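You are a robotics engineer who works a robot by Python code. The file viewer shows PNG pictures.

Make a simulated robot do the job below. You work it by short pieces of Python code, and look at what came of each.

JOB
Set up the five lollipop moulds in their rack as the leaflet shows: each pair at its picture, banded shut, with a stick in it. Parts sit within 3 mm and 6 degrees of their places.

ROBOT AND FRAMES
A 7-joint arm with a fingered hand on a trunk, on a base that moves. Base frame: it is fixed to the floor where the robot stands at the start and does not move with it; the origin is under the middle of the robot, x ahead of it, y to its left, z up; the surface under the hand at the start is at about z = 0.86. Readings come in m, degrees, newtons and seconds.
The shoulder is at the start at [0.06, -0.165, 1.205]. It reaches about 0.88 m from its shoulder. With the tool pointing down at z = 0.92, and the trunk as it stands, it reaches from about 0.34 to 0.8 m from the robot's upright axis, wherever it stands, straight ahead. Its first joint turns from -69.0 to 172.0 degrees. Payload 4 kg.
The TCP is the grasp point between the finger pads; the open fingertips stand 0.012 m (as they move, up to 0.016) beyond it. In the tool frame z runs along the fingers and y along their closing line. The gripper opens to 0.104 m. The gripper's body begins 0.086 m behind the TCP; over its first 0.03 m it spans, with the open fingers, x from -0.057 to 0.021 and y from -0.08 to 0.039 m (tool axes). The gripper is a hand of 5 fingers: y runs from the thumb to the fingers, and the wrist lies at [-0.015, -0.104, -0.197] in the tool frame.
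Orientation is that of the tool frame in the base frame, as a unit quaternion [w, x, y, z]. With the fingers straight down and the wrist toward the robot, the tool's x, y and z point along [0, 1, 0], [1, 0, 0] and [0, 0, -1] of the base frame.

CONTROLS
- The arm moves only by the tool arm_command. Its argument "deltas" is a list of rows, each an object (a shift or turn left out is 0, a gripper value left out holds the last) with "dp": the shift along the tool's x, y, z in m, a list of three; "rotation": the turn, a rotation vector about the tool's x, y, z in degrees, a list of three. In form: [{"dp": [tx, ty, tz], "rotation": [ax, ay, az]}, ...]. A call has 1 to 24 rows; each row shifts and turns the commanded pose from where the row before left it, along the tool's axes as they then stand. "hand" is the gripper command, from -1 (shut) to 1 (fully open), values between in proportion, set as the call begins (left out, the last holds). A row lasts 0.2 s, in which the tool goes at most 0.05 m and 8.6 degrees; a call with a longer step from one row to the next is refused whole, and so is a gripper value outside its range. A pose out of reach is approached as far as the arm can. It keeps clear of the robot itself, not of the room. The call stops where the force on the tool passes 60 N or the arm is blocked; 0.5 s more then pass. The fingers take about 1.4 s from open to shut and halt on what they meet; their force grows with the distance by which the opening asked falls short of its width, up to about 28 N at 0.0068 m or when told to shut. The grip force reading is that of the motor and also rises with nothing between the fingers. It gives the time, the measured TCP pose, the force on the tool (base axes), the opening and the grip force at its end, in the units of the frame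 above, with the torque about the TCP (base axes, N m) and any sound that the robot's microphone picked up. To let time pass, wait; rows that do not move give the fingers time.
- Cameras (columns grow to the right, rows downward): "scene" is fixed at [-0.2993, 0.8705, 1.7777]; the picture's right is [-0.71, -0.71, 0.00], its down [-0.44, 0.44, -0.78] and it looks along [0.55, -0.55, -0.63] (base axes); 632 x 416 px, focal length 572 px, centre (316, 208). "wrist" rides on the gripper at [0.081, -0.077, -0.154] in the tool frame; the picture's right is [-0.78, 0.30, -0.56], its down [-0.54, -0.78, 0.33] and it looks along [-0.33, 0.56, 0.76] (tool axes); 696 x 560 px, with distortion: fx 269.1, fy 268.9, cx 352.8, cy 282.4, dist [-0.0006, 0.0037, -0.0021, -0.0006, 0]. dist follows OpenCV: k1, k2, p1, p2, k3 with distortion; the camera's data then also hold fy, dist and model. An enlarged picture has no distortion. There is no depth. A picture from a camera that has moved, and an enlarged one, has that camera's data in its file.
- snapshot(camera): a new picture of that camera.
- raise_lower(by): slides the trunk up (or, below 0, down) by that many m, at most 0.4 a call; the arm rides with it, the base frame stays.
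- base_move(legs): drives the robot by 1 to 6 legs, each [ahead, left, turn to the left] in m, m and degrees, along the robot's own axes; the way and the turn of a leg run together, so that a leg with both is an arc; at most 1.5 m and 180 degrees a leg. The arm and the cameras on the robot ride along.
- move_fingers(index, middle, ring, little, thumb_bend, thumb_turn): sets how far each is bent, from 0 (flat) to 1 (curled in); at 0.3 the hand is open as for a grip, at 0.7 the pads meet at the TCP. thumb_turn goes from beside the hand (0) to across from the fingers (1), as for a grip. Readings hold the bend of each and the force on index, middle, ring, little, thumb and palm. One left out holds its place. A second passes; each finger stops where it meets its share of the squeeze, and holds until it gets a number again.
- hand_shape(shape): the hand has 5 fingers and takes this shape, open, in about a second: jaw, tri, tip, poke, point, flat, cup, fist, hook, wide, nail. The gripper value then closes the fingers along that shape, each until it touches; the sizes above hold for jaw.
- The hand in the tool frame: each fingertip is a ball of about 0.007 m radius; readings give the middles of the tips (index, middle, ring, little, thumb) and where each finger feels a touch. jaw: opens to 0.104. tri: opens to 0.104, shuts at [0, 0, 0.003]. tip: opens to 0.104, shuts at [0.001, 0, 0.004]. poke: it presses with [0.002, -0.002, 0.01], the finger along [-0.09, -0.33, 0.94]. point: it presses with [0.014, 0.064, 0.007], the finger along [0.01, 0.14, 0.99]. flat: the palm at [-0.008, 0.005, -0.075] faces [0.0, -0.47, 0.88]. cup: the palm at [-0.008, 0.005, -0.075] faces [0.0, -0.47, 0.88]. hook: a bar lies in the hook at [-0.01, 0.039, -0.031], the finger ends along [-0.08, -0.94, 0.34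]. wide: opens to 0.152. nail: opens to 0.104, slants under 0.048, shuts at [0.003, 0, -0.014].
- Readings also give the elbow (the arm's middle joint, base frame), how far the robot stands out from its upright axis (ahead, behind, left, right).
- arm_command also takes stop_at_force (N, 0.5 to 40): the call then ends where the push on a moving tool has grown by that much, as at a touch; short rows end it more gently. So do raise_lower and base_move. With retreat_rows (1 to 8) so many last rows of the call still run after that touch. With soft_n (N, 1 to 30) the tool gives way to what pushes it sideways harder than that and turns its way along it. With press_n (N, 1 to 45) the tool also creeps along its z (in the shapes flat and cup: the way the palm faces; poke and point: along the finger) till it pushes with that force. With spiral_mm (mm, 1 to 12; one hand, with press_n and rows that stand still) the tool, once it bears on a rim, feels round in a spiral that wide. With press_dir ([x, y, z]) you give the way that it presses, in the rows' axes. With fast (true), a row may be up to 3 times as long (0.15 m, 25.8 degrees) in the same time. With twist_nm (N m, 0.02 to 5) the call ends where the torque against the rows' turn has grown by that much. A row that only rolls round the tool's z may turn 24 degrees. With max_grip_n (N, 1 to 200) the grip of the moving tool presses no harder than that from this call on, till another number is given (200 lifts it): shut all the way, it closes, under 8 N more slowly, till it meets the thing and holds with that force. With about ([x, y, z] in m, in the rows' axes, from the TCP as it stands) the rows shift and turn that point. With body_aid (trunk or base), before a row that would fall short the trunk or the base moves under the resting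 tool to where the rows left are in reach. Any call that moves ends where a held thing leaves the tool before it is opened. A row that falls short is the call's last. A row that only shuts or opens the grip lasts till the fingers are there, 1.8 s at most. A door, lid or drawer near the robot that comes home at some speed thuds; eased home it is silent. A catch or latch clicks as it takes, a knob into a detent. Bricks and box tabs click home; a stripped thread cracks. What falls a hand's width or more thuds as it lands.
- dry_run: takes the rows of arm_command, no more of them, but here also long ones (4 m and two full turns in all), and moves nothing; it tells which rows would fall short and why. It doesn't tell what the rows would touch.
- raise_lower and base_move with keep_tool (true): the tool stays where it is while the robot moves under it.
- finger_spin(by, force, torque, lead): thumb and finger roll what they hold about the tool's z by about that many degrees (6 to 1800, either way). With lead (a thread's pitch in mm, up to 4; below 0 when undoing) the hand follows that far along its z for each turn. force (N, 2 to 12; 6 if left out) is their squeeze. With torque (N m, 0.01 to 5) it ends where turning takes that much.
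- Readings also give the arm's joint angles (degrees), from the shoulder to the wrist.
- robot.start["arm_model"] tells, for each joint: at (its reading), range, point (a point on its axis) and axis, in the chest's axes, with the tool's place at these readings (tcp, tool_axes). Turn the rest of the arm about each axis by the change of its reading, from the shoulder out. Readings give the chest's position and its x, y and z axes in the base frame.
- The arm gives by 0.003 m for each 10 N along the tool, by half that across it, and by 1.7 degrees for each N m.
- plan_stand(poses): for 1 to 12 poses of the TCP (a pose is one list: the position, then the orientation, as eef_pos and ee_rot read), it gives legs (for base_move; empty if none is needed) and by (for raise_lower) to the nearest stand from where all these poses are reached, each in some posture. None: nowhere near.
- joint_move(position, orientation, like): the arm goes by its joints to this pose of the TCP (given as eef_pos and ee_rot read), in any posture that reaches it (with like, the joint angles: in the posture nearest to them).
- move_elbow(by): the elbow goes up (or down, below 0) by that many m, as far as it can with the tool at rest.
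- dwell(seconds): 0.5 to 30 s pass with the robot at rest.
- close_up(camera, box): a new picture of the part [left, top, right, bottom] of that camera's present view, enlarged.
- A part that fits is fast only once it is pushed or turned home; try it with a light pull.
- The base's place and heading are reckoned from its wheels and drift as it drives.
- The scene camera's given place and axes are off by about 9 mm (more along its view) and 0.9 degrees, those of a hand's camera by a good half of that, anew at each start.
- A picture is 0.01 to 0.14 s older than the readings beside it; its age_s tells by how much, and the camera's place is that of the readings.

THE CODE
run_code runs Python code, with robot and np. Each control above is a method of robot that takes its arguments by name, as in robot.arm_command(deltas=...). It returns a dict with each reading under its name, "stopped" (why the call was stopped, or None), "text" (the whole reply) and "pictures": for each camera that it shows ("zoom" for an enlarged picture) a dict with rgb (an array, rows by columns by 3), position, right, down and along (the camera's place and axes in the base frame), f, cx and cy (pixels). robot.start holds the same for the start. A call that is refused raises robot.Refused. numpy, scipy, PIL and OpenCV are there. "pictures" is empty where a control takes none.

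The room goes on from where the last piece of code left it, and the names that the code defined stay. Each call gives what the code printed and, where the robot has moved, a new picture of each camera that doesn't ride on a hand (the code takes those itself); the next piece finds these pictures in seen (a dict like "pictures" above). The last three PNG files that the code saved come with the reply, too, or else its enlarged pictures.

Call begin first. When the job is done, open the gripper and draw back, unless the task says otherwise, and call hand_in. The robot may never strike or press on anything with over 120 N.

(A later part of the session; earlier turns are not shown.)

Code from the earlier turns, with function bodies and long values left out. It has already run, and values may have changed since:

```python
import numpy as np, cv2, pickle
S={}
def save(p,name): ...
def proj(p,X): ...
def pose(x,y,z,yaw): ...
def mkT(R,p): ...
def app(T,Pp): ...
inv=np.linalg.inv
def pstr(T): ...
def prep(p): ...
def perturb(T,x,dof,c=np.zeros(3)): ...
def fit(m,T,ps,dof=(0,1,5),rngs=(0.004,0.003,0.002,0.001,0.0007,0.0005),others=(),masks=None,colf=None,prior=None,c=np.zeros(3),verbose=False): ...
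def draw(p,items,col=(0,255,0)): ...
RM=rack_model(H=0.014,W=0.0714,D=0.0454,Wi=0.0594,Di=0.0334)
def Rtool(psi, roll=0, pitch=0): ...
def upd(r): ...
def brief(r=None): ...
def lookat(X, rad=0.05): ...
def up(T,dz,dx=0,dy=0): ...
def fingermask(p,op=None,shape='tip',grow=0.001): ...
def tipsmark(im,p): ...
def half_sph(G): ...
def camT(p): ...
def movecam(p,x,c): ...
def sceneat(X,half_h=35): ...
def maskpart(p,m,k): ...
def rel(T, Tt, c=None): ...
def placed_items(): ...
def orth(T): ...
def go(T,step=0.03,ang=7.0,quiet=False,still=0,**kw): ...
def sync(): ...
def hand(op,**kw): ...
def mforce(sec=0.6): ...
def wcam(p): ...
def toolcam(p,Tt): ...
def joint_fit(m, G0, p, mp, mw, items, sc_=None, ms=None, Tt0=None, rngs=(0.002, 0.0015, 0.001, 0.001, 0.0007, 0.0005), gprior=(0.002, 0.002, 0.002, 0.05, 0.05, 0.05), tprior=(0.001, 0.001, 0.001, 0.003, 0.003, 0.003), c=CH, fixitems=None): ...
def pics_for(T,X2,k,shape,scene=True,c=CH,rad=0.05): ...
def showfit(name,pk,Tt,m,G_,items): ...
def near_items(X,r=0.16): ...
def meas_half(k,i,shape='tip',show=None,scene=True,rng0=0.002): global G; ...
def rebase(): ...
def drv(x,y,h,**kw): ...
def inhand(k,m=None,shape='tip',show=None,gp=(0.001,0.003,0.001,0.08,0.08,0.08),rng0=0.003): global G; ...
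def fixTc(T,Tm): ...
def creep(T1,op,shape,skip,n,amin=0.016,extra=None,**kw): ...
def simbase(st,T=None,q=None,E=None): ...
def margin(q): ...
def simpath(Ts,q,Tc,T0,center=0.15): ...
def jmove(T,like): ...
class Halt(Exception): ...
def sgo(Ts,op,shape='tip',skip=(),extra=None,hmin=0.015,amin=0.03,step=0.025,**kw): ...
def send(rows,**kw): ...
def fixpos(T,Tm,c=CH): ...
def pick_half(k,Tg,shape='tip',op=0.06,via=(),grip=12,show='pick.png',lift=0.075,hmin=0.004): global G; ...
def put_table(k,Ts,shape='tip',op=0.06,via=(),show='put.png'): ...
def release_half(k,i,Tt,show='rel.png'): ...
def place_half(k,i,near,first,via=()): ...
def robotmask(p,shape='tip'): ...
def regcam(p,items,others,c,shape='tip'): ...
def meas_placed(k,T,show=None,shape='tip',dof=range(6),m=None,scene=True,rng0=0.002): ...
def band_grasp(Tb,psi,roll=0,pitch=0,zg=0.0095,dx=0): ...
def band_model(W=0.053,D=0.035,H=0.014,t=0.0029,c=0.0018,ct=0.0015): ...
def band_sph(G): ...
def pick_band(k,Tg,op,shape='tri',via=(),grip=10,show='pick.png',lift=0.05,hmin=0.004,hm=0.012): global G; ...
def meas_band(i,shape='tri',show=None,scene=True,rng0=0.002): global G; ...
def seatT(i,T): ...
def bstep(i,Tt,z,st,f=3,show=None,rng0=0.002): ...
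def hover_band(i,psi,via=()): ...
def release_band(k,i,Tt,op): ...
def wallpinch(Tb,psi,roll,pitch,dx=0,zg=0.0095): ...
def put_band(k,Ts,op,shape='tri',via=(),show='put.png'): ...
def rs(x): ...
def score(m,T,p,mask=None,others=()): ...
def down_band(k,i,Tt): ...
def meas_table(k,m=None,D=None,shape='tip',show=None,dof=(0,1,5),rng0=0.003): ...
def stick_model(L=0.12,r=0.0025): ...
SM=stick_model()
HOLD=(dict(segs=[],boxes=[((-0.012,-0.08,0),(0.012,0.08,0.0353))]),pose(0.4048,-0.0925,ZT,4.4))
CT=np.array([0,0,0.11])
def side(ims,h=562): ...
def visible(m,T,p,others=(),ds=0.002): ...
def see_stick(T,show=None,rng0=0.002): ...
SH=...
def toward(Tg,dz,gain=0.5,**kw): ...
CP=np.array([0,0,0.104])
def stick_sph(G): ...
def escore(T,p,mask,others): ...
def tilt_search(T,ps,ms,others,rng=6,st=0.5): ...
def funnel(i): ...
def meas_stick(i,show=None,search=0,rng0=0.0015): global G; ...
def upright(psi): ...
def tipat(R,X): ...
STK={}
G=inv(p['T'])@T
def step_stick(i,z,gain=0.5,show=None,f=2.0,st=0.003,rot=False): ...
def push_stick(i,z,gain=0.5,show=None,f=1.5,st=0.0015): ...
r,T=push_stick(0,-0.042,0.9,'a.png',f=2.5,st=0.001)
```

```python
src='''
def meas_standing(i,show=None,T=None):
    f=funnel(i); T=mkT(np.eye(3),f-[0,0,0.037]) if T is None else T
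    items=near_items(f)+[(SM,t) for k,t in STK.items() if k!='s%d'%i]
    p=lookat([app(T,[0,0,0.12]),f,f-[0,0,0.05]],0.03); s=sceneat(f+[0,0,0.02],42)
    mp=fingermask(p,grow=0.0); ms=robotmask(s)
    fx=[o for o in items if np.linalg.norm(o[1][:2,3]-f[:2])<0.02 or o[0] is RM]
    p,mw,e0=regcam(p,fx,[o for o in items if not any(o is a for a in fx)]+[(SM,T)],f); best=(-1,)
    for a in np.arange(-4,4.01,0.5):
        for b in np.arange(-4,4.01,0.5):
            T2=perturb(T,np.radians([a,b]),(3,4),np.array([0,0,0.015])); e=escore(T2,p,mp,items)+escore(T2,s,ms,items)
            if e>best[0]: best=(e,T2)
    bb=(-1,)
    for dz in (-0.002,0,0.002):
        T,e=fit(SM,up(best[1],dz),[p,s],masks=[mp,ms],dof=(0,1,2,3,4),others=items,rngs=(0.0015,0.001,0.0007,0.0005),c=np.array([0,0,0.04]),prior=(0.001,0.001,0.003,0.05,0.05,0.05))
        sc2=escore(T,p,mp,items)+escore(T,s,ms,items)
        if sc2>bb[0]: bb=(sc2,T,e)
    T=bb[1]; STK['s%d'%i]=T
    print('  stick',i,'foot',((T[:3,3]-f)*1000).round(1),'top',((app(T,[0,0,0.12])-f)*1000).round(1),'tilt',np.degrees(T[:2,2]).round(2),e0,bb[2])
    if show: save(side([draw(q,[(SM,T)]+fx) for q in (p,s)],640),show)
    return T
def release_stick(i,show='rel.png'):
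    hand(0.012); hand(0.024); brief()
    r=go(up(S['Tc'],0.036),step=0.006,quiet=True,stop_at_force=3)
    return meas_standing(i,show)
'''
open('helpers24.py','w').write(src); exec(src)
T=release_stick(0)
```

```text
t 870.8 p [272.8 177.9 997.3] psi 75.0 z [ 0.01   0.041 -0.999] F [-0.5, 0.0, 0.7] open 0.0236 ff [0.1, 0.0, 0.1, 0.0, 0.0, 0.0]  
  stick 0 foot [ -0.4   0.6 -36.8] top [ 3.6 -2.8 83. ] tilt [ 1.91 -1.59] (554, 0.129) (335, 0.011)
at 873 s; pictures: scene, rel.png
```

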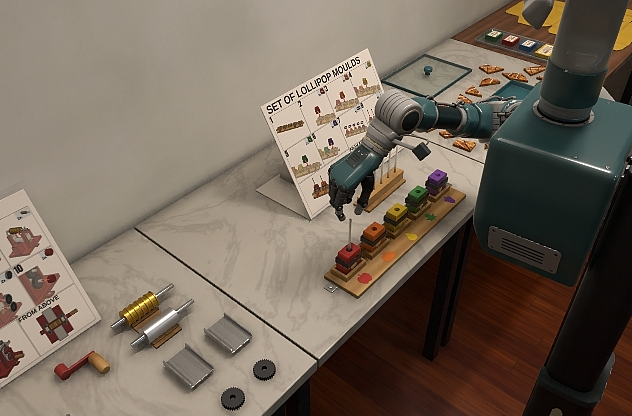

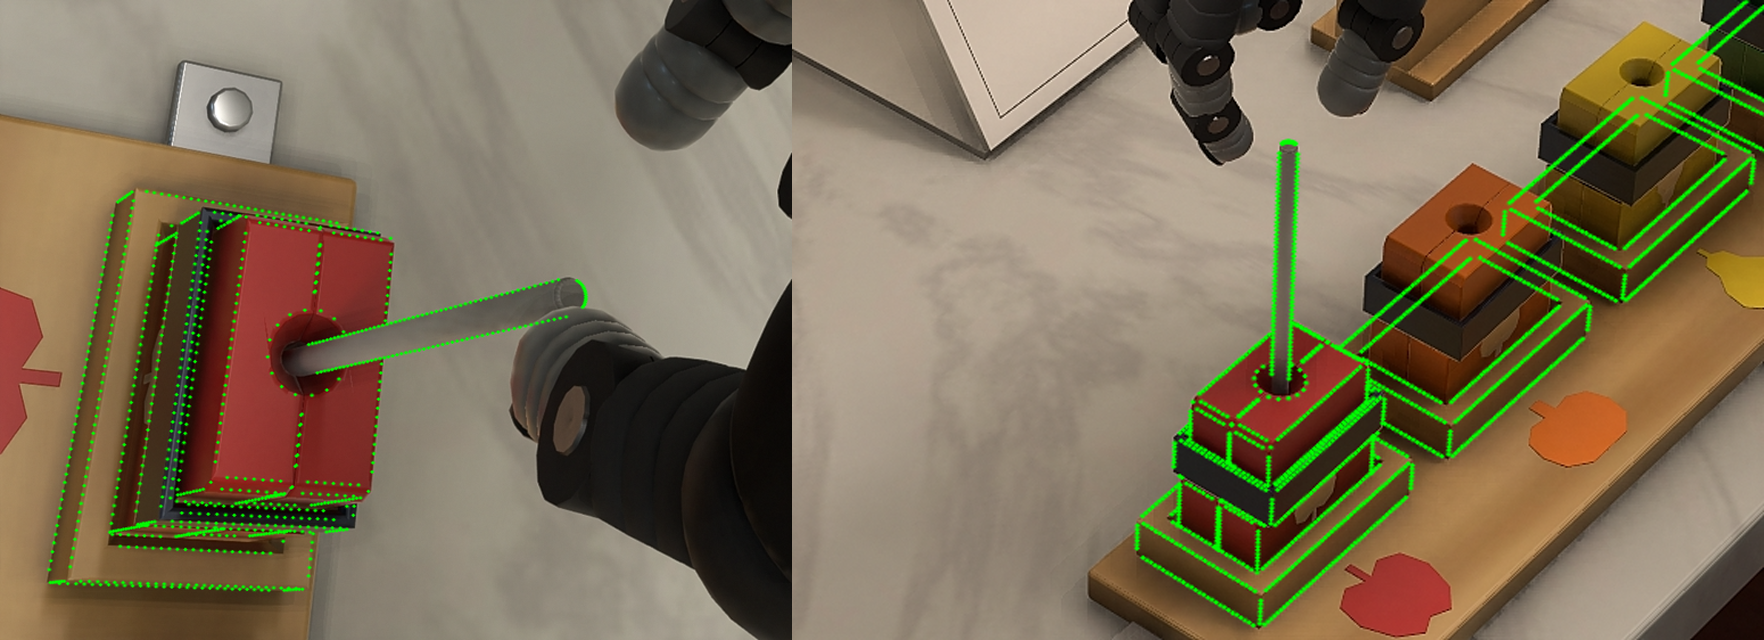

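```python
src='''
def grab_stick(T0,psi=50,via=(),depth=0.013,show='pick.png',skip=('sticks',),grip=6):
    global G
    Tg=mkT(Rtool(psi),app(T0,[0,0,0.12-depth])+Rtool(psi)@[-0.0003,0.0012,0])
    if abs(S['r']['opening']-0.024)>0.004: hand(0.024)
    sgo(list(via)+[up(Tg,0.06),up(Tg,0.04)],0.024,hmin=0.012); sync()
    Tm=see_stick(T0); fixpos(T0,Tm,CT)
    for dz,g in [(0.028,0.5),(0.018,0.5),(0.008,0.6),(0.0,0.6)]:
        toward(Tg,dz,g,step=0.004,stop_at_force=2.5)
        Tm=see_stick(T0,show); fixpos(T0,Tm,CT); e=rel(S['Tc'],Tg)
        if max(abs(e[0]),abs(e[1]))>5: raise Halt('off %s'%e)
    for it in range(4):
        if abs(e[0])<0.8 and abs(e[1])<1.5: break
        toward(Tg,0.003 if it%2==0 else 0,0.6,step=0.002,stop_at_force=2.5); Tm=see_stick(T0,show); fixpos(T0,Tm,CT); e=rel(S['Tc'],Tg)
    if abs(e[0])>1.2: raise Halt('not centred %s'%e)
    G=inv(S['Tc'])@T0
    send([{},{},{}],hand=-1,max_grip_n=grip); r=upd(robot.dwell(seconds=1.2)); brief(); print(r['fingertips'][0],r['fingertips'][4],r.get('touch'))
    if min(r['finger forces'][0],r['finger forces'][4])<1.5: raise Halt('no grip')
def lift_stick(show='pick.png'):
    global G
    r=go(up(S['Tc'],0.018),step=0.004,stop_at_force=4,quiet=True)
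    if r['stopped']: raise Halt('stopped')
    r=go(up(S['Tc'],0.032),step=0.006,stop_at_force=4)
    if r['stopped']: raise Halt('stopped')
    T=S['T']@G; p=lookat([app(T,[0,0,0.12]),app(T,[0,0,0])],0.025); s=sceneat(app(T,[0,0,0.055]))
    T=tilt_search(p['T']@G,[p,s],[fingermask(p,grow=-0.001),robotmask(s)],[HOLD]); G=inv(p['T'])@T; print('  hangs',pstr(T))
    save(side([draw(p,[(SM,T),HOLD]),draw(s,[(SM,T),HOLD])],600),show)
'''
open('helpers25.py','w').write(src); exec(src)
go(up(S['Tc'],0.025),step=0.012,quiet=True); sync()
grab_stick(SH[1]); lift_stick('b.png')
```

```text
sgo hand 15 arm 135 (now 135) q [ 24.  72. -31. 112.  81. -54. -13.]
  stick top in tool [ 0.4  0.9 25.9] (99, 0.059) 91
  stick top in tool [-1.9  0.7 15. ] (87, 0.123) 79
  stick top in tool [ 1.  -0.9  5. ] (89, 0.101) 81
  stick top in tool [ 0.9 -3.3 -5. ] (97, 0.081) 92
  stick top in tool [  1.9  -3.7 -13. ] (96, 0.1) 93
  stick top in tool [  2.4  -3.5 -10. ] (100, 0.096) 95
  stick top in tool [  0.6  -1.3 -13. ] (100, 0.072) 95
t 886.7 p [401.4 -59.2 970.9] psi 49.8 z [ 0.    -0.004 -1.   ] F [-0.2, 0.3, 0.0] open 0.0001 ff [4.2, 0.0, 0.0, 0.0, 4.3, 0.0]  
[0.0019, 0.003, 0.0034] [0.0004, -0.0116, 0.0024] [[-0.0013, -0.0005, 0.0036], None, None, None, [-0.0012, -0.0061, 0.0027]]
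t 889.8 p [ 402.3  -60.6 1021.8] psi 49.8 z [ 0.    -0.004 -1.   ] F [-0.6, -0.2, -0.1] open 0.0001 ff [4.0, 0.0, 0.1, 0.1, 4.1, 0.1]  
  hangs [401.2 -66.3 914.1] yaw -0.21 tilt(zx,zy) 0.02 2.27
at 890 s; pictures: scene, pick.png, b.png
```

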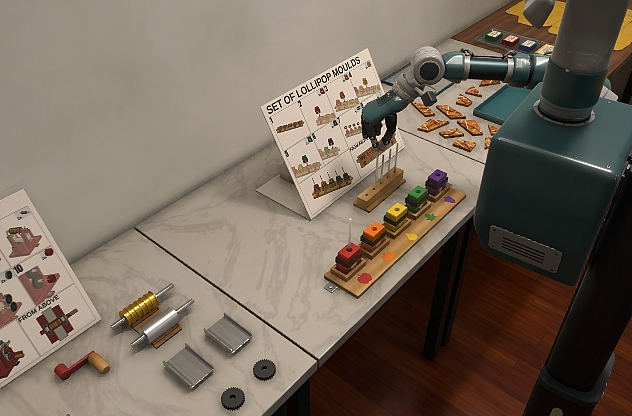

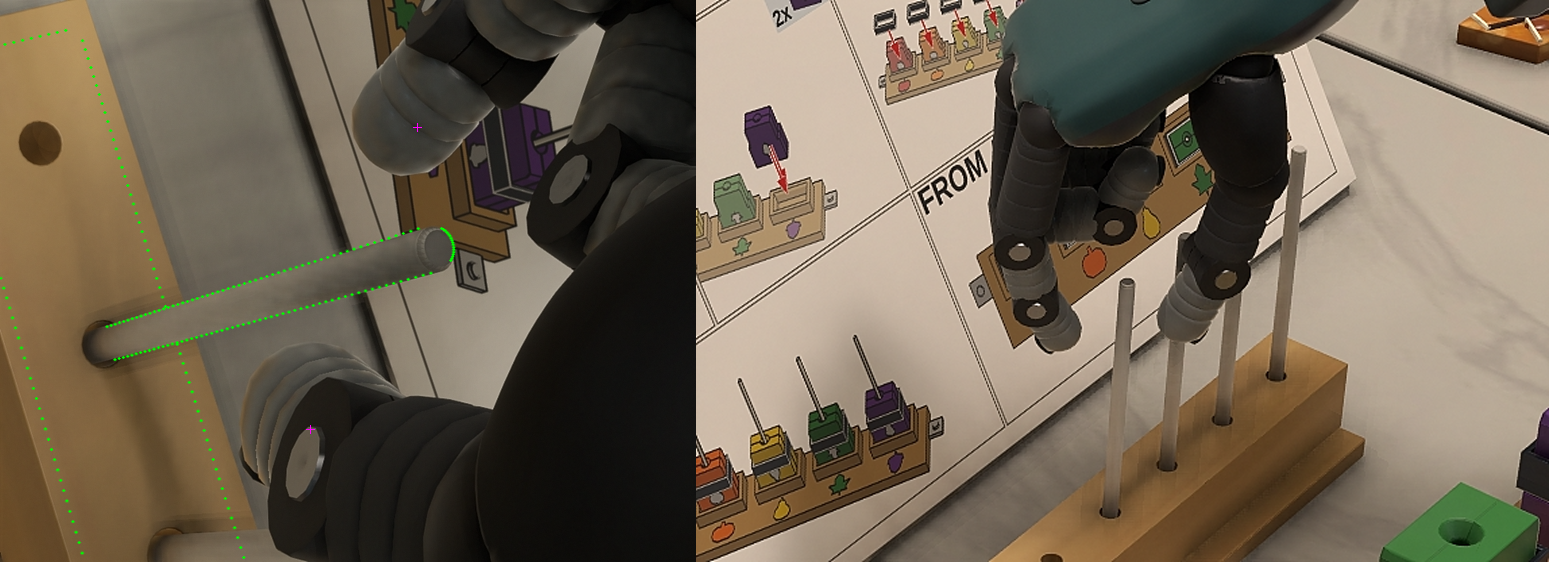

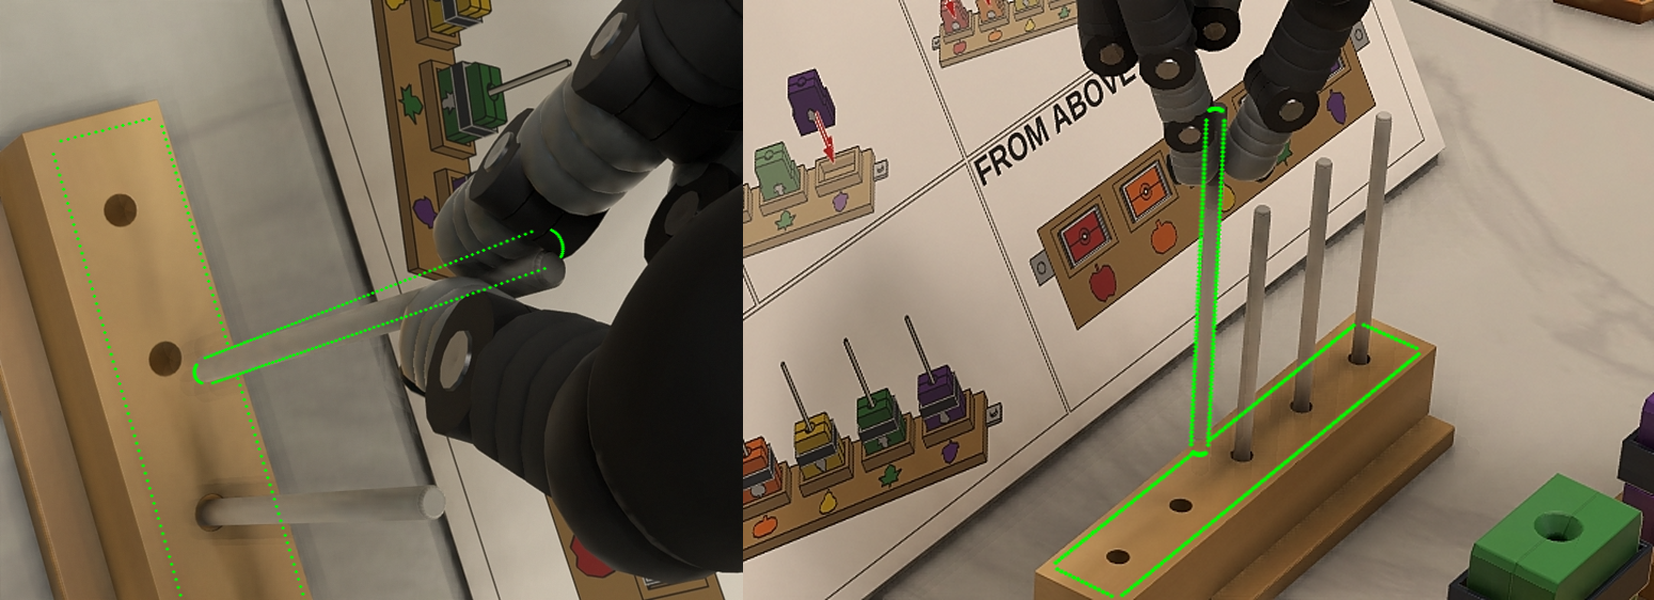

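```python
print(S['r']['fingertips'][0],S['r']['fingertips'][4],S['r'].get('touch'))
for k in range(2):
    r=upd(robot.dwell(seconds=1.5)); print(r['fingertips'][0],r['fingertips'][4],r.get('touch'),r['finger forces'])
def touchG():
    global G
    t=S['r']['touch']; c=(np.array(t[0])+np.array(t[4]))/2; d=c-app(G,CP); d[2]=0; G=mkT(np.eye(3),d)@G
touchG()
T=S['T']@G; p=lookat([app(T,[0,0,0.12]),app(T,[0,0,0])],0.025); s=sceneat(app(T,[0,0,0.055]))
T=tilt_search(p['T']@G,[p,s],[fingermask(p,grow=-0.001),robotmask(s)],[HOLD]); G=inv(p['T'])@T; print('  hangs',pstr(T))
pz=lookat([S['p']],0.02)
save(side([draw(p,[(SM,T),HOLD]),tipsmark(pz['rgb'].copy(),pz)],600),'a.png')
```

```text
[0.0019, 0.003, 0.0034] [0.0004, -0.0116, 0.0024] [[-0.0006, -0.0002, 0.0033], None, None, None, [-0.002, -0.0062, 0.0034]]
[0.0019, 0.003, 0.0034] [0.0004, -0.0116, 0.0024] [[-0.0007, -0.0009, 0.0043], None, None, None, [-0.0007, -0.0059, 0.0021]] [3.9, 0.0, 0.0, 0.0, 4.0, 0.0]
[0.0019, 0.003, 0.0034] [0.0004, -0.0116, 0.0024] [[0.0003, -0.0011, 0.0034], None, None, None, [-0.0008, -0.0058, 0.0033]] [3.8, 0.1, 0.0, 0.0, 3.9, 0.0]
  hangs [400.6 -66.5 913.9] yaw -0.20 tilt(zx,zy) 0.04 1.26
at 893 s; pictures: scene, a.png
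```

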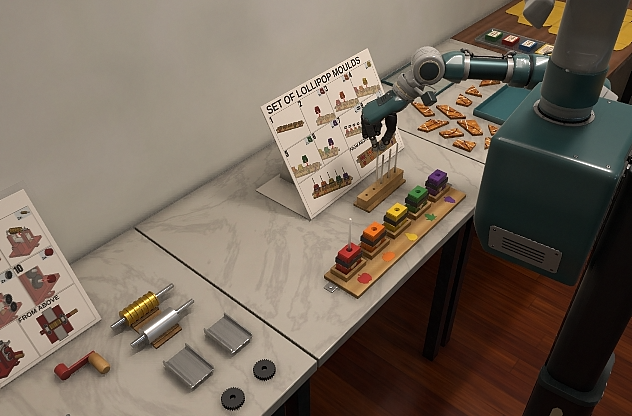

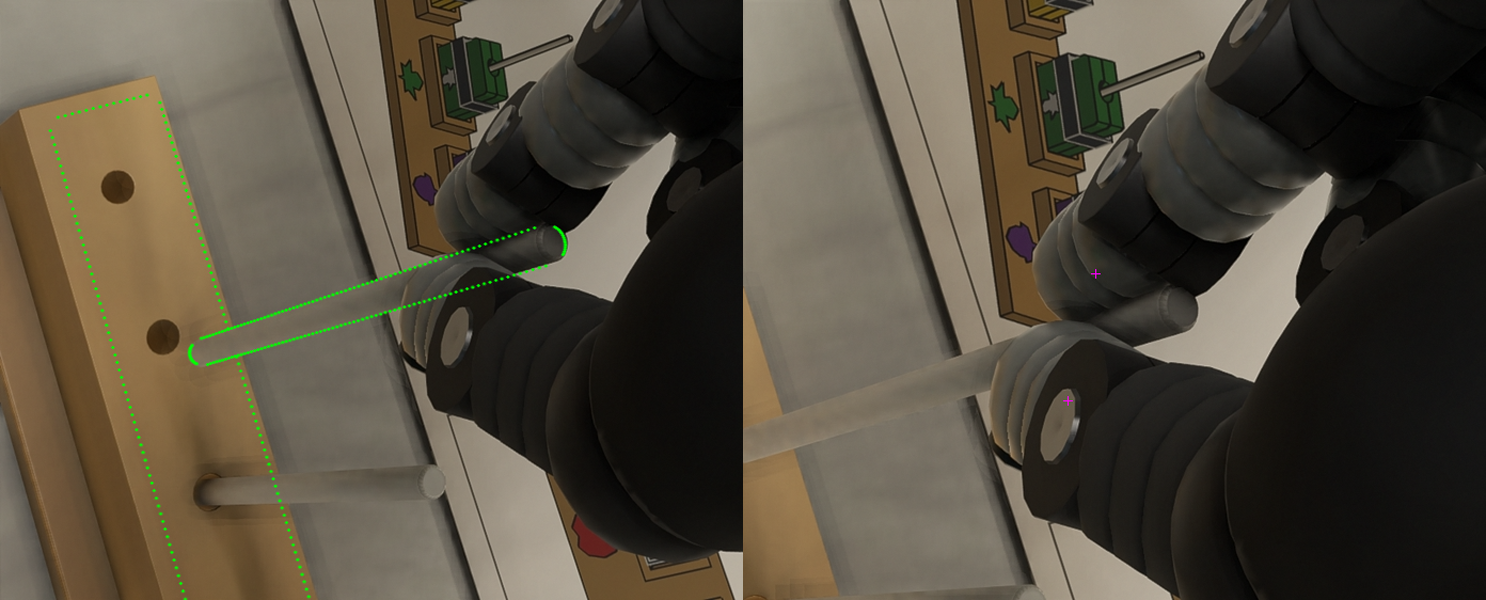

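```python
src='''
def enter_stick(i,psi=75,via=()):
    go(up(S['Tc'],0.05),step=0.015,quiet=True)
    Th=tipat(upright(psi),funnel(i)+[0,0,0.022]); mid=mkT(Rtool((psi+50)/2),[0.35,0.5*(S['p'][1]+Th[1,3]),S['Tc'][2,3]])
    sgo([mid,Th],0.005,skip=['sticks'],extra=stick_sph(G),hmin=0.012,step=0.02)
    sync(); T=meas_stick(i,'a.png',search=3)
    for z,rot in ((0.012,True),(0.003,False)):
        r,T=step_stick(i,z,0.5,'a.png',rot=rot)
        if r['stopped']: raise Halt('stopped')
    for it in range(3):
        if np.linalg.norm((T[:3,3]-funnel(i))[:2])<0.0015: break
        r,T=step_stick(i,0.003 if it%2 else 0.005,0.5,'a.png')
    if np.linalg.norm((T[:3,3]-funnel(i))[:2])>0.003: raise Halt('off')
    for z in (-0.008,-0.02,-0.031):
        r,T=step_stick(i,z,0.3,'b.png',st=0.0025,f=2.5)
        if r['stopped']: raise Halt('stopped')
'''
open('helpers26.py','w').write(src); exec(src)
enter_stick(1)
```

```text
sgo hand 19 arm 205 (now 205) q [ 34.  59. -37. 134.  76. -71.  -5.]
  tip [-1.4 -3.6 23.6] tilt [1.63 3.63] pinch in tool [ 0.1 -3.1  2.2] (761, 0.133) (352, 0.039) F [-0.1, -0.2, 0.0] ff 3.2 3.2 ix 0.0023
  tip [-1.7 -2.2 10. ] tilt [ 0.68 -0.4 ] pinch in tool [-0.7 -2.4  3.7] (764, 0.087) (372, 0.047) F [0.9, 0.3, 0.7] ff 3.2 3.2 ix 0.0023
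  tip [ 0.3 -1.   3.3] tilt [ 0.57 -0.29] pinch in tool [-0.8 -2.3  3.9] (714, 0.081) (376, 0.014) F [-0.3, -0.9, -0.1] ff 3.3 3.2 ix 0.0023
  tip [-0.8 -1.2 -8.4] tilt [ 0.74 -0.22] pinch in tool [-0.8 -2.3  4. ] (697, 0.075) (340, 0.008) F [-0.1, -0.9, 0.7] ff 3.2 3.2 ix 0.0023
  tip [  0.2   0.6 -19.5] tilt [ 0.33 -0.8 ] pinch in tool [-1.2 -2.2  4. ] (680, 0.083) (316, 0.02) F [0.6, -0.1, -0.5] ff 3.6 3.8 ix 0.0023
  tip [  0.6   0.8 -32. ] tilt [ 0.66 -0.83] pinch in tool [-1.2 -2.5  5. ] (678, 0.076) (297, 0.019) F [0.1, 0.3, 0.5] ff 3.6 3.8 ix 0.0023
at 904 s; pictures: scene, a.png, b.png
```

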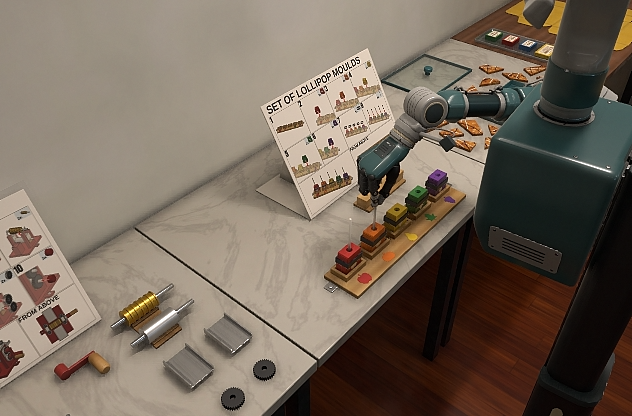

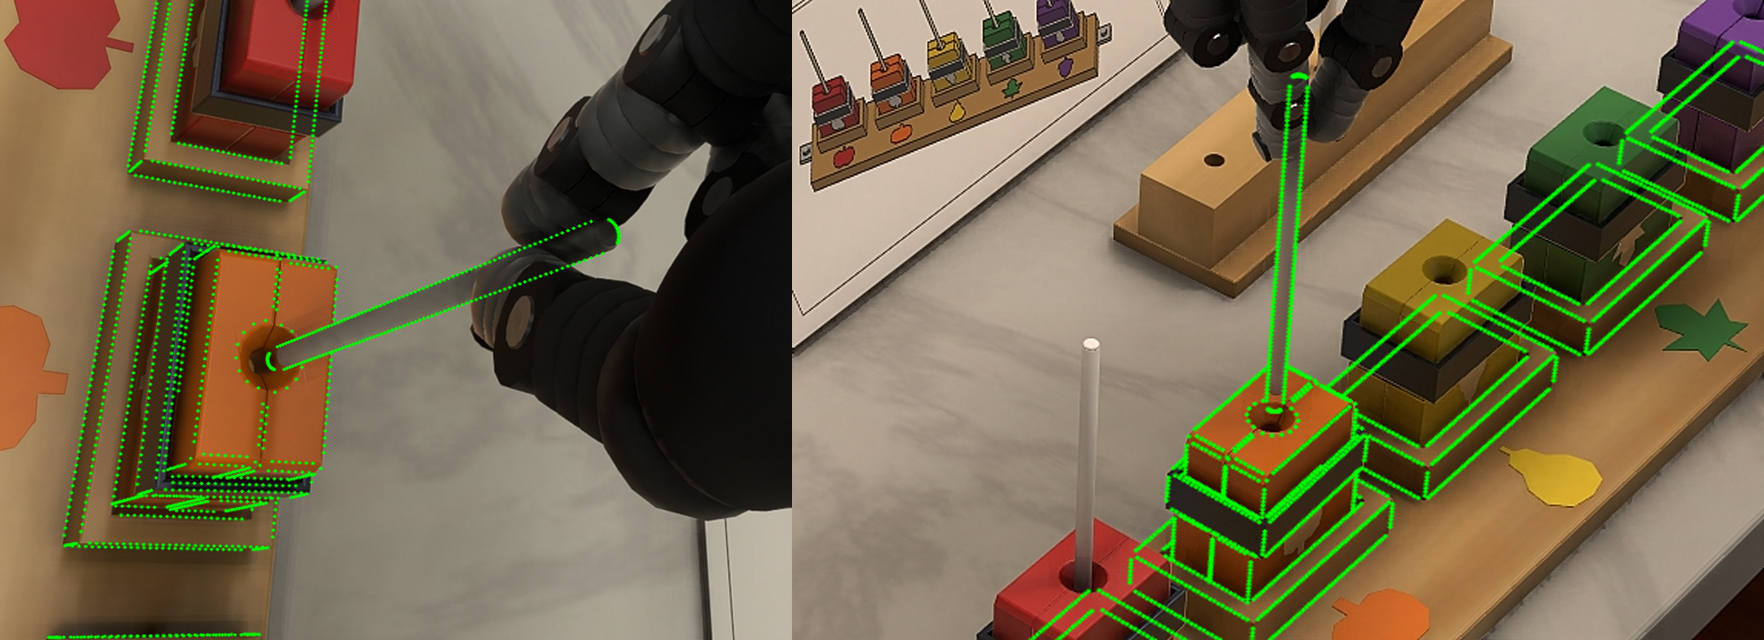

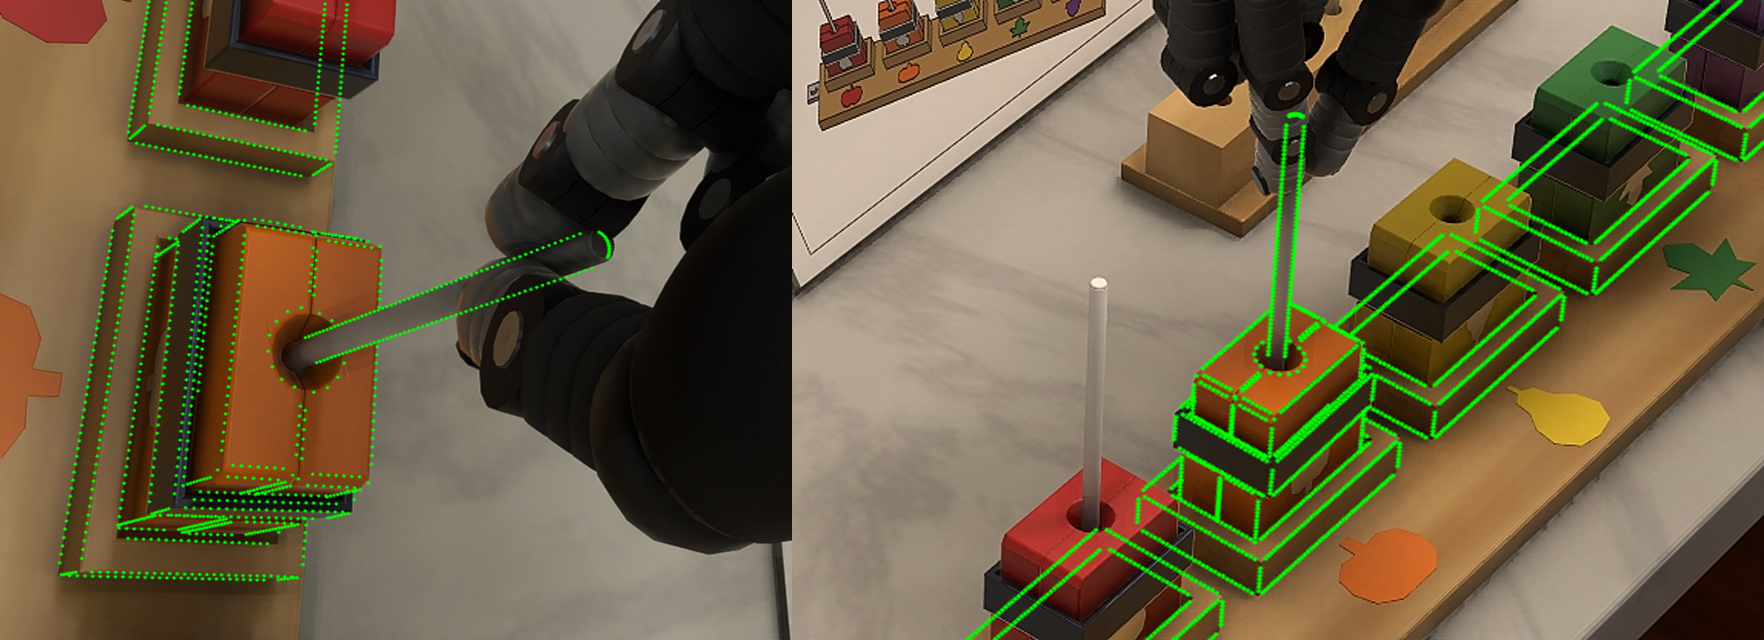

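```python
r,T=push_stick(1,-0.0385,0.5,'a.png',f=2.2,st=0.0015); print(mforce(0.8))
```

```text
tip [ -0.3   0.4 -39.5] tilt [ 0.72 -0.79] pinch in tool [-1.1 -2.5  5.1] (655, 0.075) (274, 0.007) F [0.3, 0.5, 0.6] ff 3.6 4.0 ix 0.0023
[0.32 0.07 0.22]
at 907 s; pictures: scene, a.png
```

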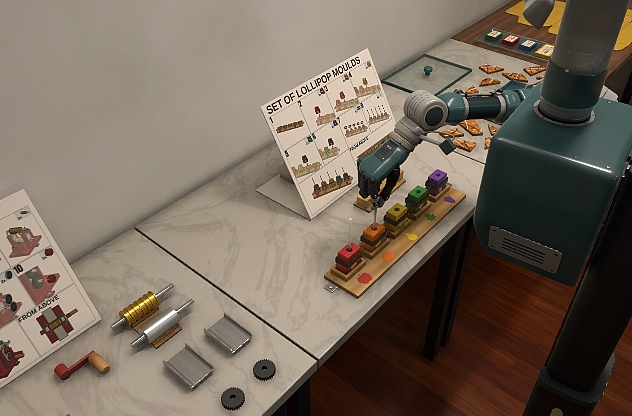

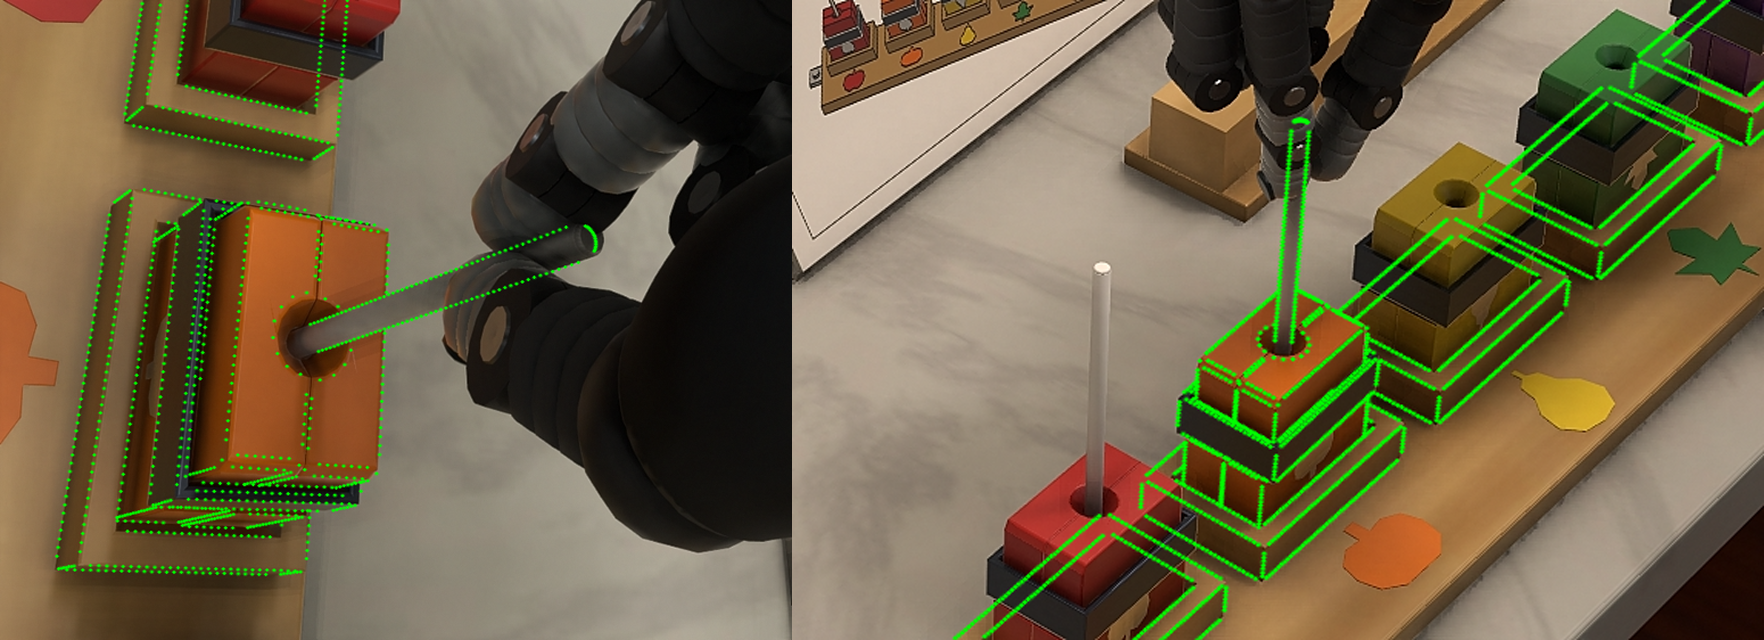

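```python
G=G@pose(0,0,0.002,0)
r,T=push_stick(1,-0.0405,0.6,'a.png',f=2.0,st=0.001); print(mforce(0.8))
```

```text
t 908.1 p [ 278.2   89.6 1000.4] psi 74.7 z [ 0.02   0.078 -0.997] F [-0.8, -0.1, 1.7] open 0.0001 ff [5.0, 0.1, 0.0, 0.1, 4.9, 0.0] STOP stopped in row 4: the force on the tool changed by as much as was asked; the commanded pose now lies on the row's line, as far along as the tool got 
  tip [ -0.1   0.3 -37.9] tilt [ 0.57 -0.64] pinch in tool [-1.3 -2.2  2.9] (656, 0.071) (274, 0.018) F [-0.8, -0.1, 1.7] ff 5.0 4.9 ix 0.0023
[ 0.13 -0.17  1.67]
at 909 s; pictures: scene, a.png
```

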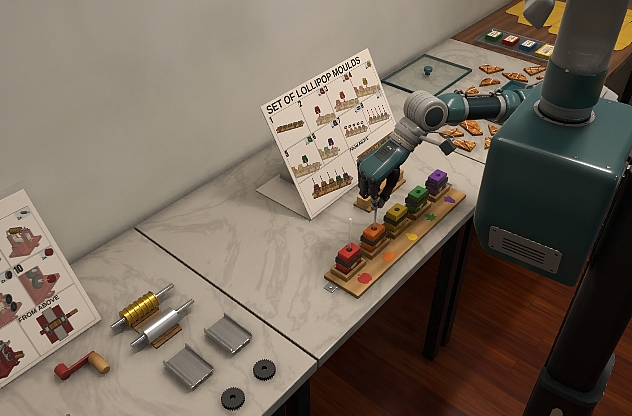

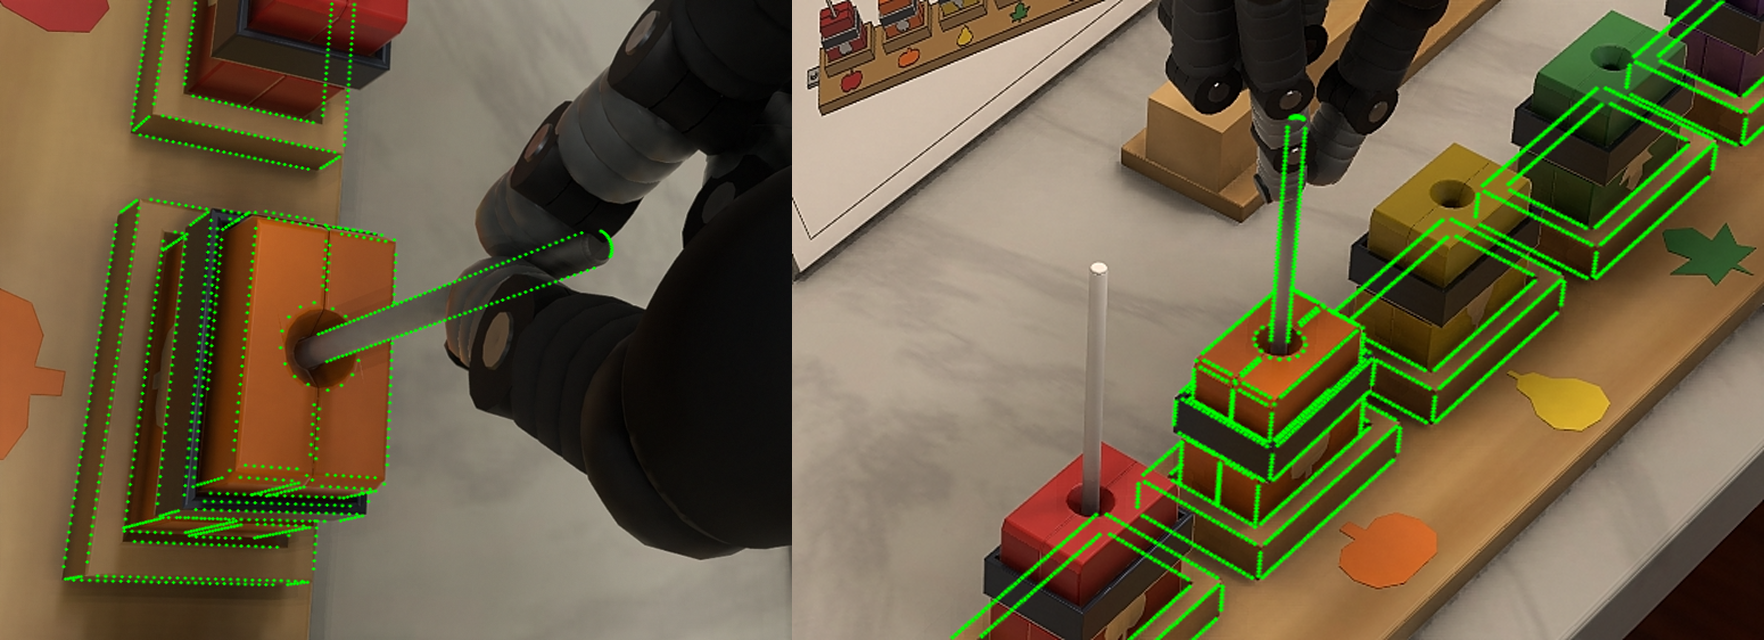

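```python
src='''
def release_stick(i,show='rel.png',dbg=False):
    for o in (0.0035,0.007,0.012,0.024):
        r=hand(o)
        if dbg: print(o,r['fingertips'][0],r['fingertips'][4],r['finger forces'][0],r['finger forces'][4])
    r=go(up(S['Tc'],0.036),step=0.006,quiet=True,stop_at_force=3)
    return meas_standing(i,show)
'''
open('helpers27.py','w').write(src); exec(src)
T=release_stick(1,dbg=True)
```

```text
0.0035 [0.0011, 0.0066, 0.005] [-0.0005, -0.015, 0.0021] 0.1 0.0
0.007 [0.0011, 0.0102, 0.0053] [-0.0002, -0.0108, 0.0028] 0.1 0.0
0.012 [0.0006, 0.0118, 0.0049] [0.0004, -0.0143, 0.0038] 0.1 0.0
0.024 [0.0003, 0.0193, 0.0047] [0.0002, -0.0201, 0.0031] 0.0 0.0
  stick 1 foot [  0.2   0.2 -36.9] top [-1.1 -1.3 83.1] tilt [-0.59 -0.72] (672, 0.09) (331, 0.017)
at 914 s; pictures: scene, rel.png
```

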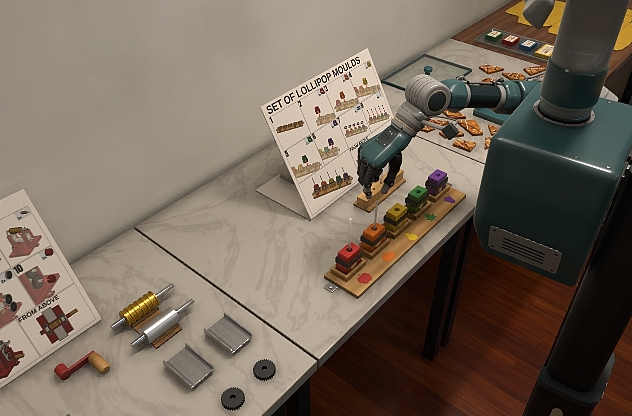

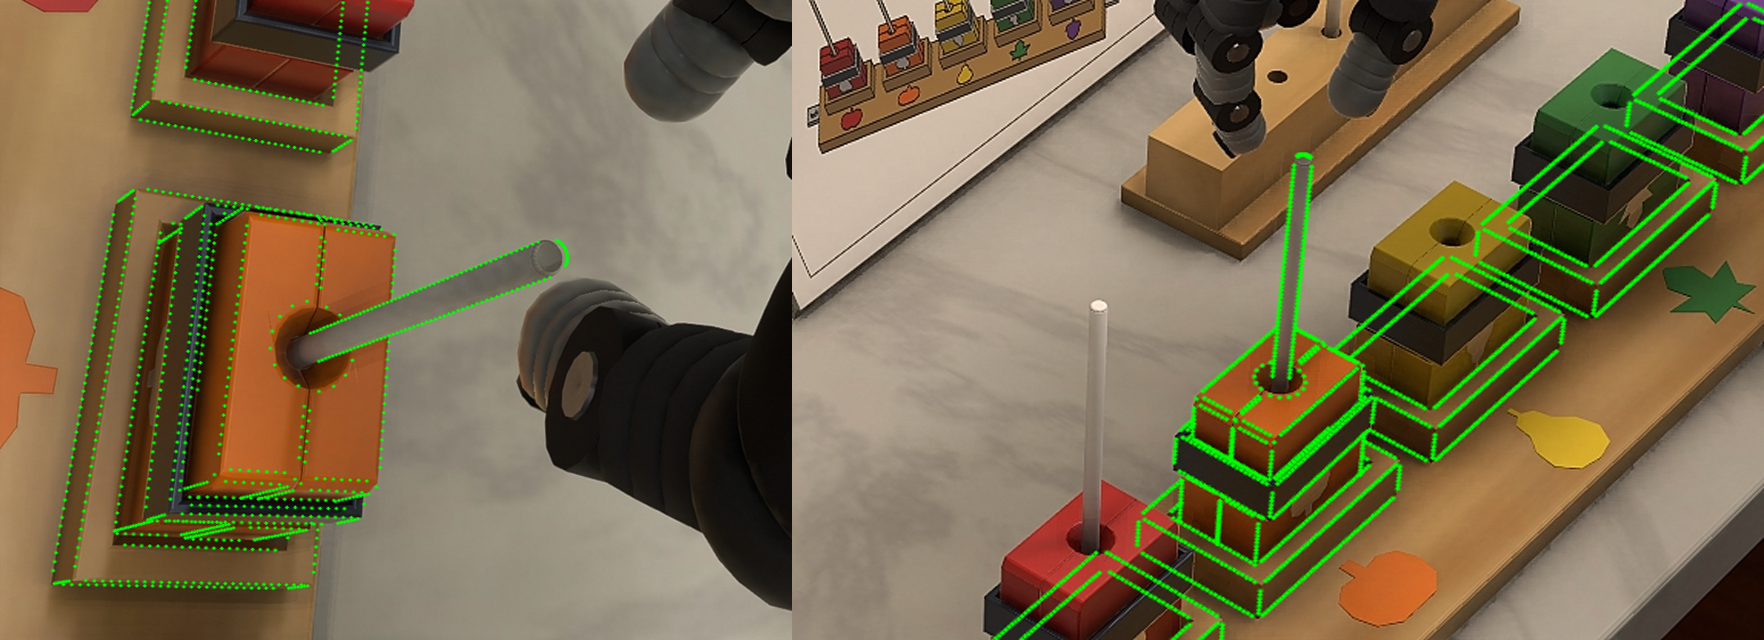

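```python
src=open('helpers25.py').read().replace("[-0.0003,0.0012,0]","[-0.0008,0.0018,0]").replace("    T=S['T']@G; p=lookat([app(T,[0,0,0.12]),app(T,[0,0,0])],0.025)","    touchG(); T=S['T']@G; p=lookat([app(T,[0,0,0.12]),app(T,[0,0,0])],0.025)")
open('helpers25.py','w').write(src); exec(src)
go(up(S['Tc'],0.025),step=0.012,quiet=True); sync()
grab_stick(SH[2]); lift_stick('b.png'); print(S['r']['fingertips'][0],S['r']['fingertips'][4],S['r']['touch'])
```

```text
sgo hand 14 arm 135 (now 134) q [ 21.  76. -29. 109.  86. -52. -19.]
  stick top in tool [ 0.5 -2.4 26.7] (96, 0.065) 90
  stick top in tool [ 1.9 -2.4 15. ] (99, 0.021) 91
Traceback (most recent call last):
  File "code132", line 4, in <module>
    grab_stick(SH[2]); lift_stick('b.png'); print(S['r']['fingertips'][0],S['r']['fingertips'][4],S['r']['touch'])
    ~~~~~~~~~~^^^^^^^
ValueError: need at least one array to concatenate
at 921 s; pictures: scene, pick.png
```

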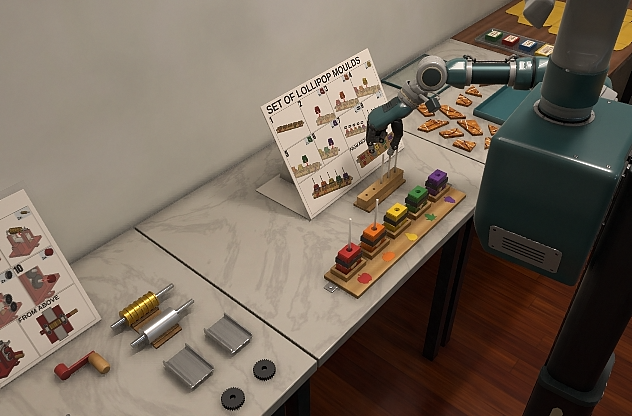

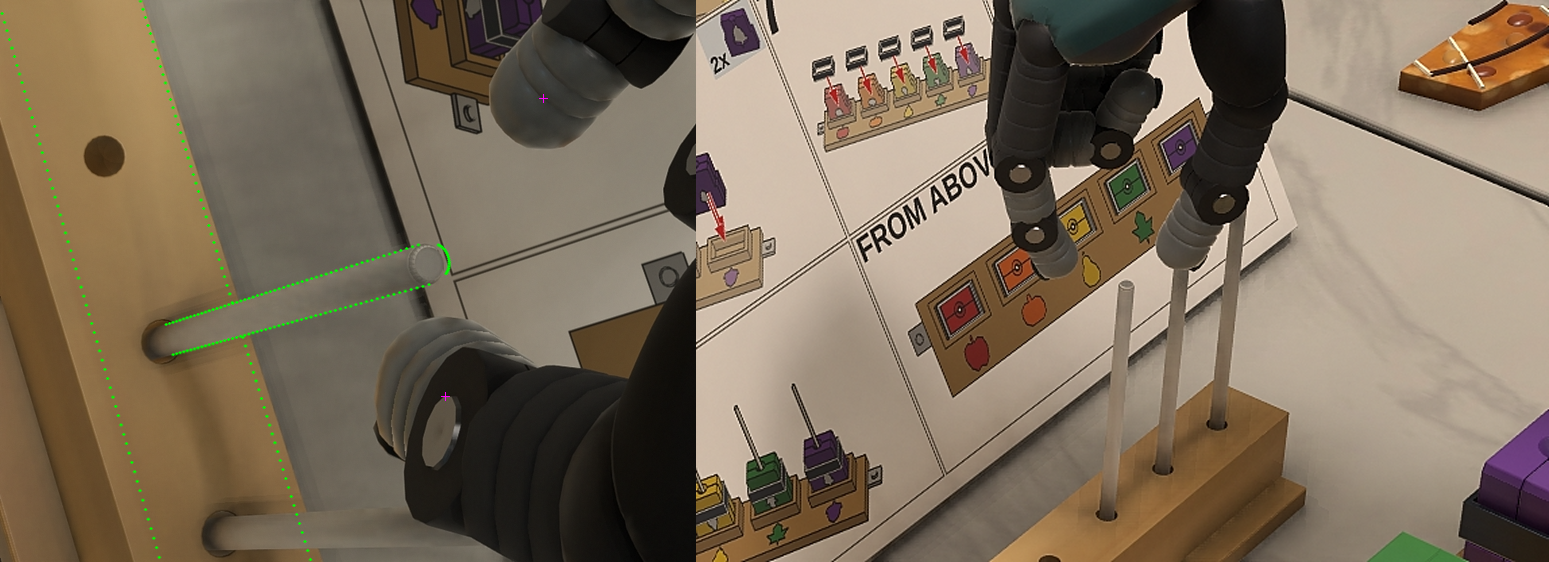

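```python
src='''
def see_stick(T,show=None,rng0=0.002):
    L=SM['cyl'][1]; top=app(T,[0,0,L]); p=toolcam(lookat([top,app(T,[0,0,L-0.05])],0.02),S['Tc']); mp=fingermask(p,grow=-0.001)
    Pl,Tl=visible(SM,T,p,[HOLD]); Pw=app(T,Pl); wt=np.where(Pl[:,2]>L-1e-6,2.0,1.0); f=prep(p); h,w=mp.shape
    uv=proj(p,Pw); t=proj(p,app(T,Pl+Tl*0.0005))-uv; t/=np.linalg.norm(t,axis=1)[:,None]; nn=np.c_[-t[:,1],t[:,0]]
    g=lambda q: cv2.remap(f,q[:,0:1].astype(np.float32),q[:,1:2].astype(np.float32),cv2.INTER_LINEAR)[:,0]
    def sc_(dx,dy):
        uv=proj(p,Pw+[dx,dy,0]); ok=mp[np.clip(uv[:,1].astype(int),0,h-1),np.clip(uv[:,0].astype(int),0,w-1)]>0
        return (ok*wt*np.sqrt(np.minimum(np.linalg.norm(g(uv+1.8*nn)-g(uv-1.8*nn),axis=1),15))).sum()
    a=np.arange(-0.006,0.00601,0.0002); best=max((sc_(dx,dy),dx,dy) for dx in a for dy in a)
    Tm=up(T,0,best[1],best[2])
    if show:
        s=sceneat(top); save(side([tipsmark(draw(p,[(SM,Tm),HOLD]),p),s['rgb']]),show)
    print('  stick top in tool',(app(inv(S['Tc'])@Tm,[0,0,L])*1000).round(1),round(best[0]),'z read-cmd %.1f'%((S['p'][2]-S['Tc'][2,3])*1000)); return Tm
def grab_stick(T0,psi=50,via=(),depth=0.013,show='pick.png',grip=6,resume=False):
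    global G
    Tg=mkT(Rtool(psi),app(T0,[0,0,0.12-depth])+Rtool(psi)@[-0.0006,0.0018,0])
    if not resume:
        if abs(S['r']['opening']-0.024)>0.004: hand(0.024)
        sgo(list(via)+[up(Tg,0.06),up(Tg,0.04)],0.024,hmin=0.012); sync()
    Tm=see_stick(T0); fixpos(T0,Tm,CT)
    for dz,g in [(0.028,0.5),(0.018,0.5),(0.008,0.6),(0.0,0.6)]:
        if Tg[2,3]+dz>S['Tc'][2,3]-0.002: continue
        toward(Tg,dz,g,step=0.004,stop_at_force=2.5)
        Tm=see_stick(T0,show); fixpos(T0,Tm,CT); e=rel(S['Tc'],Tg)
        if max(abs(e[0]),abs(e[1]))>5: raise Halt('off %s'%e)
    for it in range(4):
        if abs(e[0])<0.8 and abs(e[1])<1.5: break
        toward(Tg,0.003 if it%2==0 else 0,0.6,step=0.002,stop_at_force=2.5); Tm=see_stick(T0,show); fixpos(T0,Tm,CT); e=rel(S['Tc'],Tg)
    if abs(e[0])>1.2: raise Halt('not centred %s'%e)
    G=inv(S['Tc'])@T0
    send([{},{},{}],hand=-1,max_grip_n=grip); r=upd(robot.dwell(seconds=1.2)); brief(); print(r['fingertips'][0],r['fingertips'][4],r.get('touch'))
    if min(r['finger forces'][0],r['finger forces'][4])<1.5: raise Halt('no grip')
'''
open('helpers28.py','w').write(src); exec(src)
grab_stick(SH[2],resume=True); lift_stick('b.png'); print(S['r']['fingertips'][0],S['r']['fingertips'][4],S['r']['touch'])
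```

```text
stick top in tool [ 3.1 -3.8  5. ] 430 z read-cmd 1.8
  stick top in tool [ 1.5 -1.7 -5. ] 438 z read-cmd 2.5
  stick top in tool [  0.4  -1.8 -13. ] 432 z read-cmd 1.8
t 926.3 p [405.2 -91.2 971.1] psi 49.6 z [-0.01  -0.003 -1.   ] F [0.4, 0.2, -0.6] open 0.0001 ff [3.6, 0.0, 0.0, 0.1, 3.6, 0.1]  
[0.0012, 0.0048, 0.005] [0.0001, -0.0101, 0.0032] [[-0.0006, 0.0014, 0.0035], None, None, None, [-0.0013, -0.0037, 0.0024]]
t 929.5 p [ 404.6  -92.1 1020. ] psi 49.7 z [-0.007 -0.002 -1.   ] F [-0.4, 0.5, 0.3] open 0.0001 ff [3.5, 0.0, 0.0, 0.1, 3.6, 0.1]  
  hangs [402.4 -100.3 913.2] yaw -0.44 tilt(zx,zy) 1.91 3.59
[0.0012, 0.0048, 0.005] [0.0001, -0.0101, 0.0032] [[-0.0008, 0.0016, 0.0036], None, None, None, [-0.0013, -0.0042, 0.0031]]
at 929 s; pictures: scene, pick.png, b.png
```

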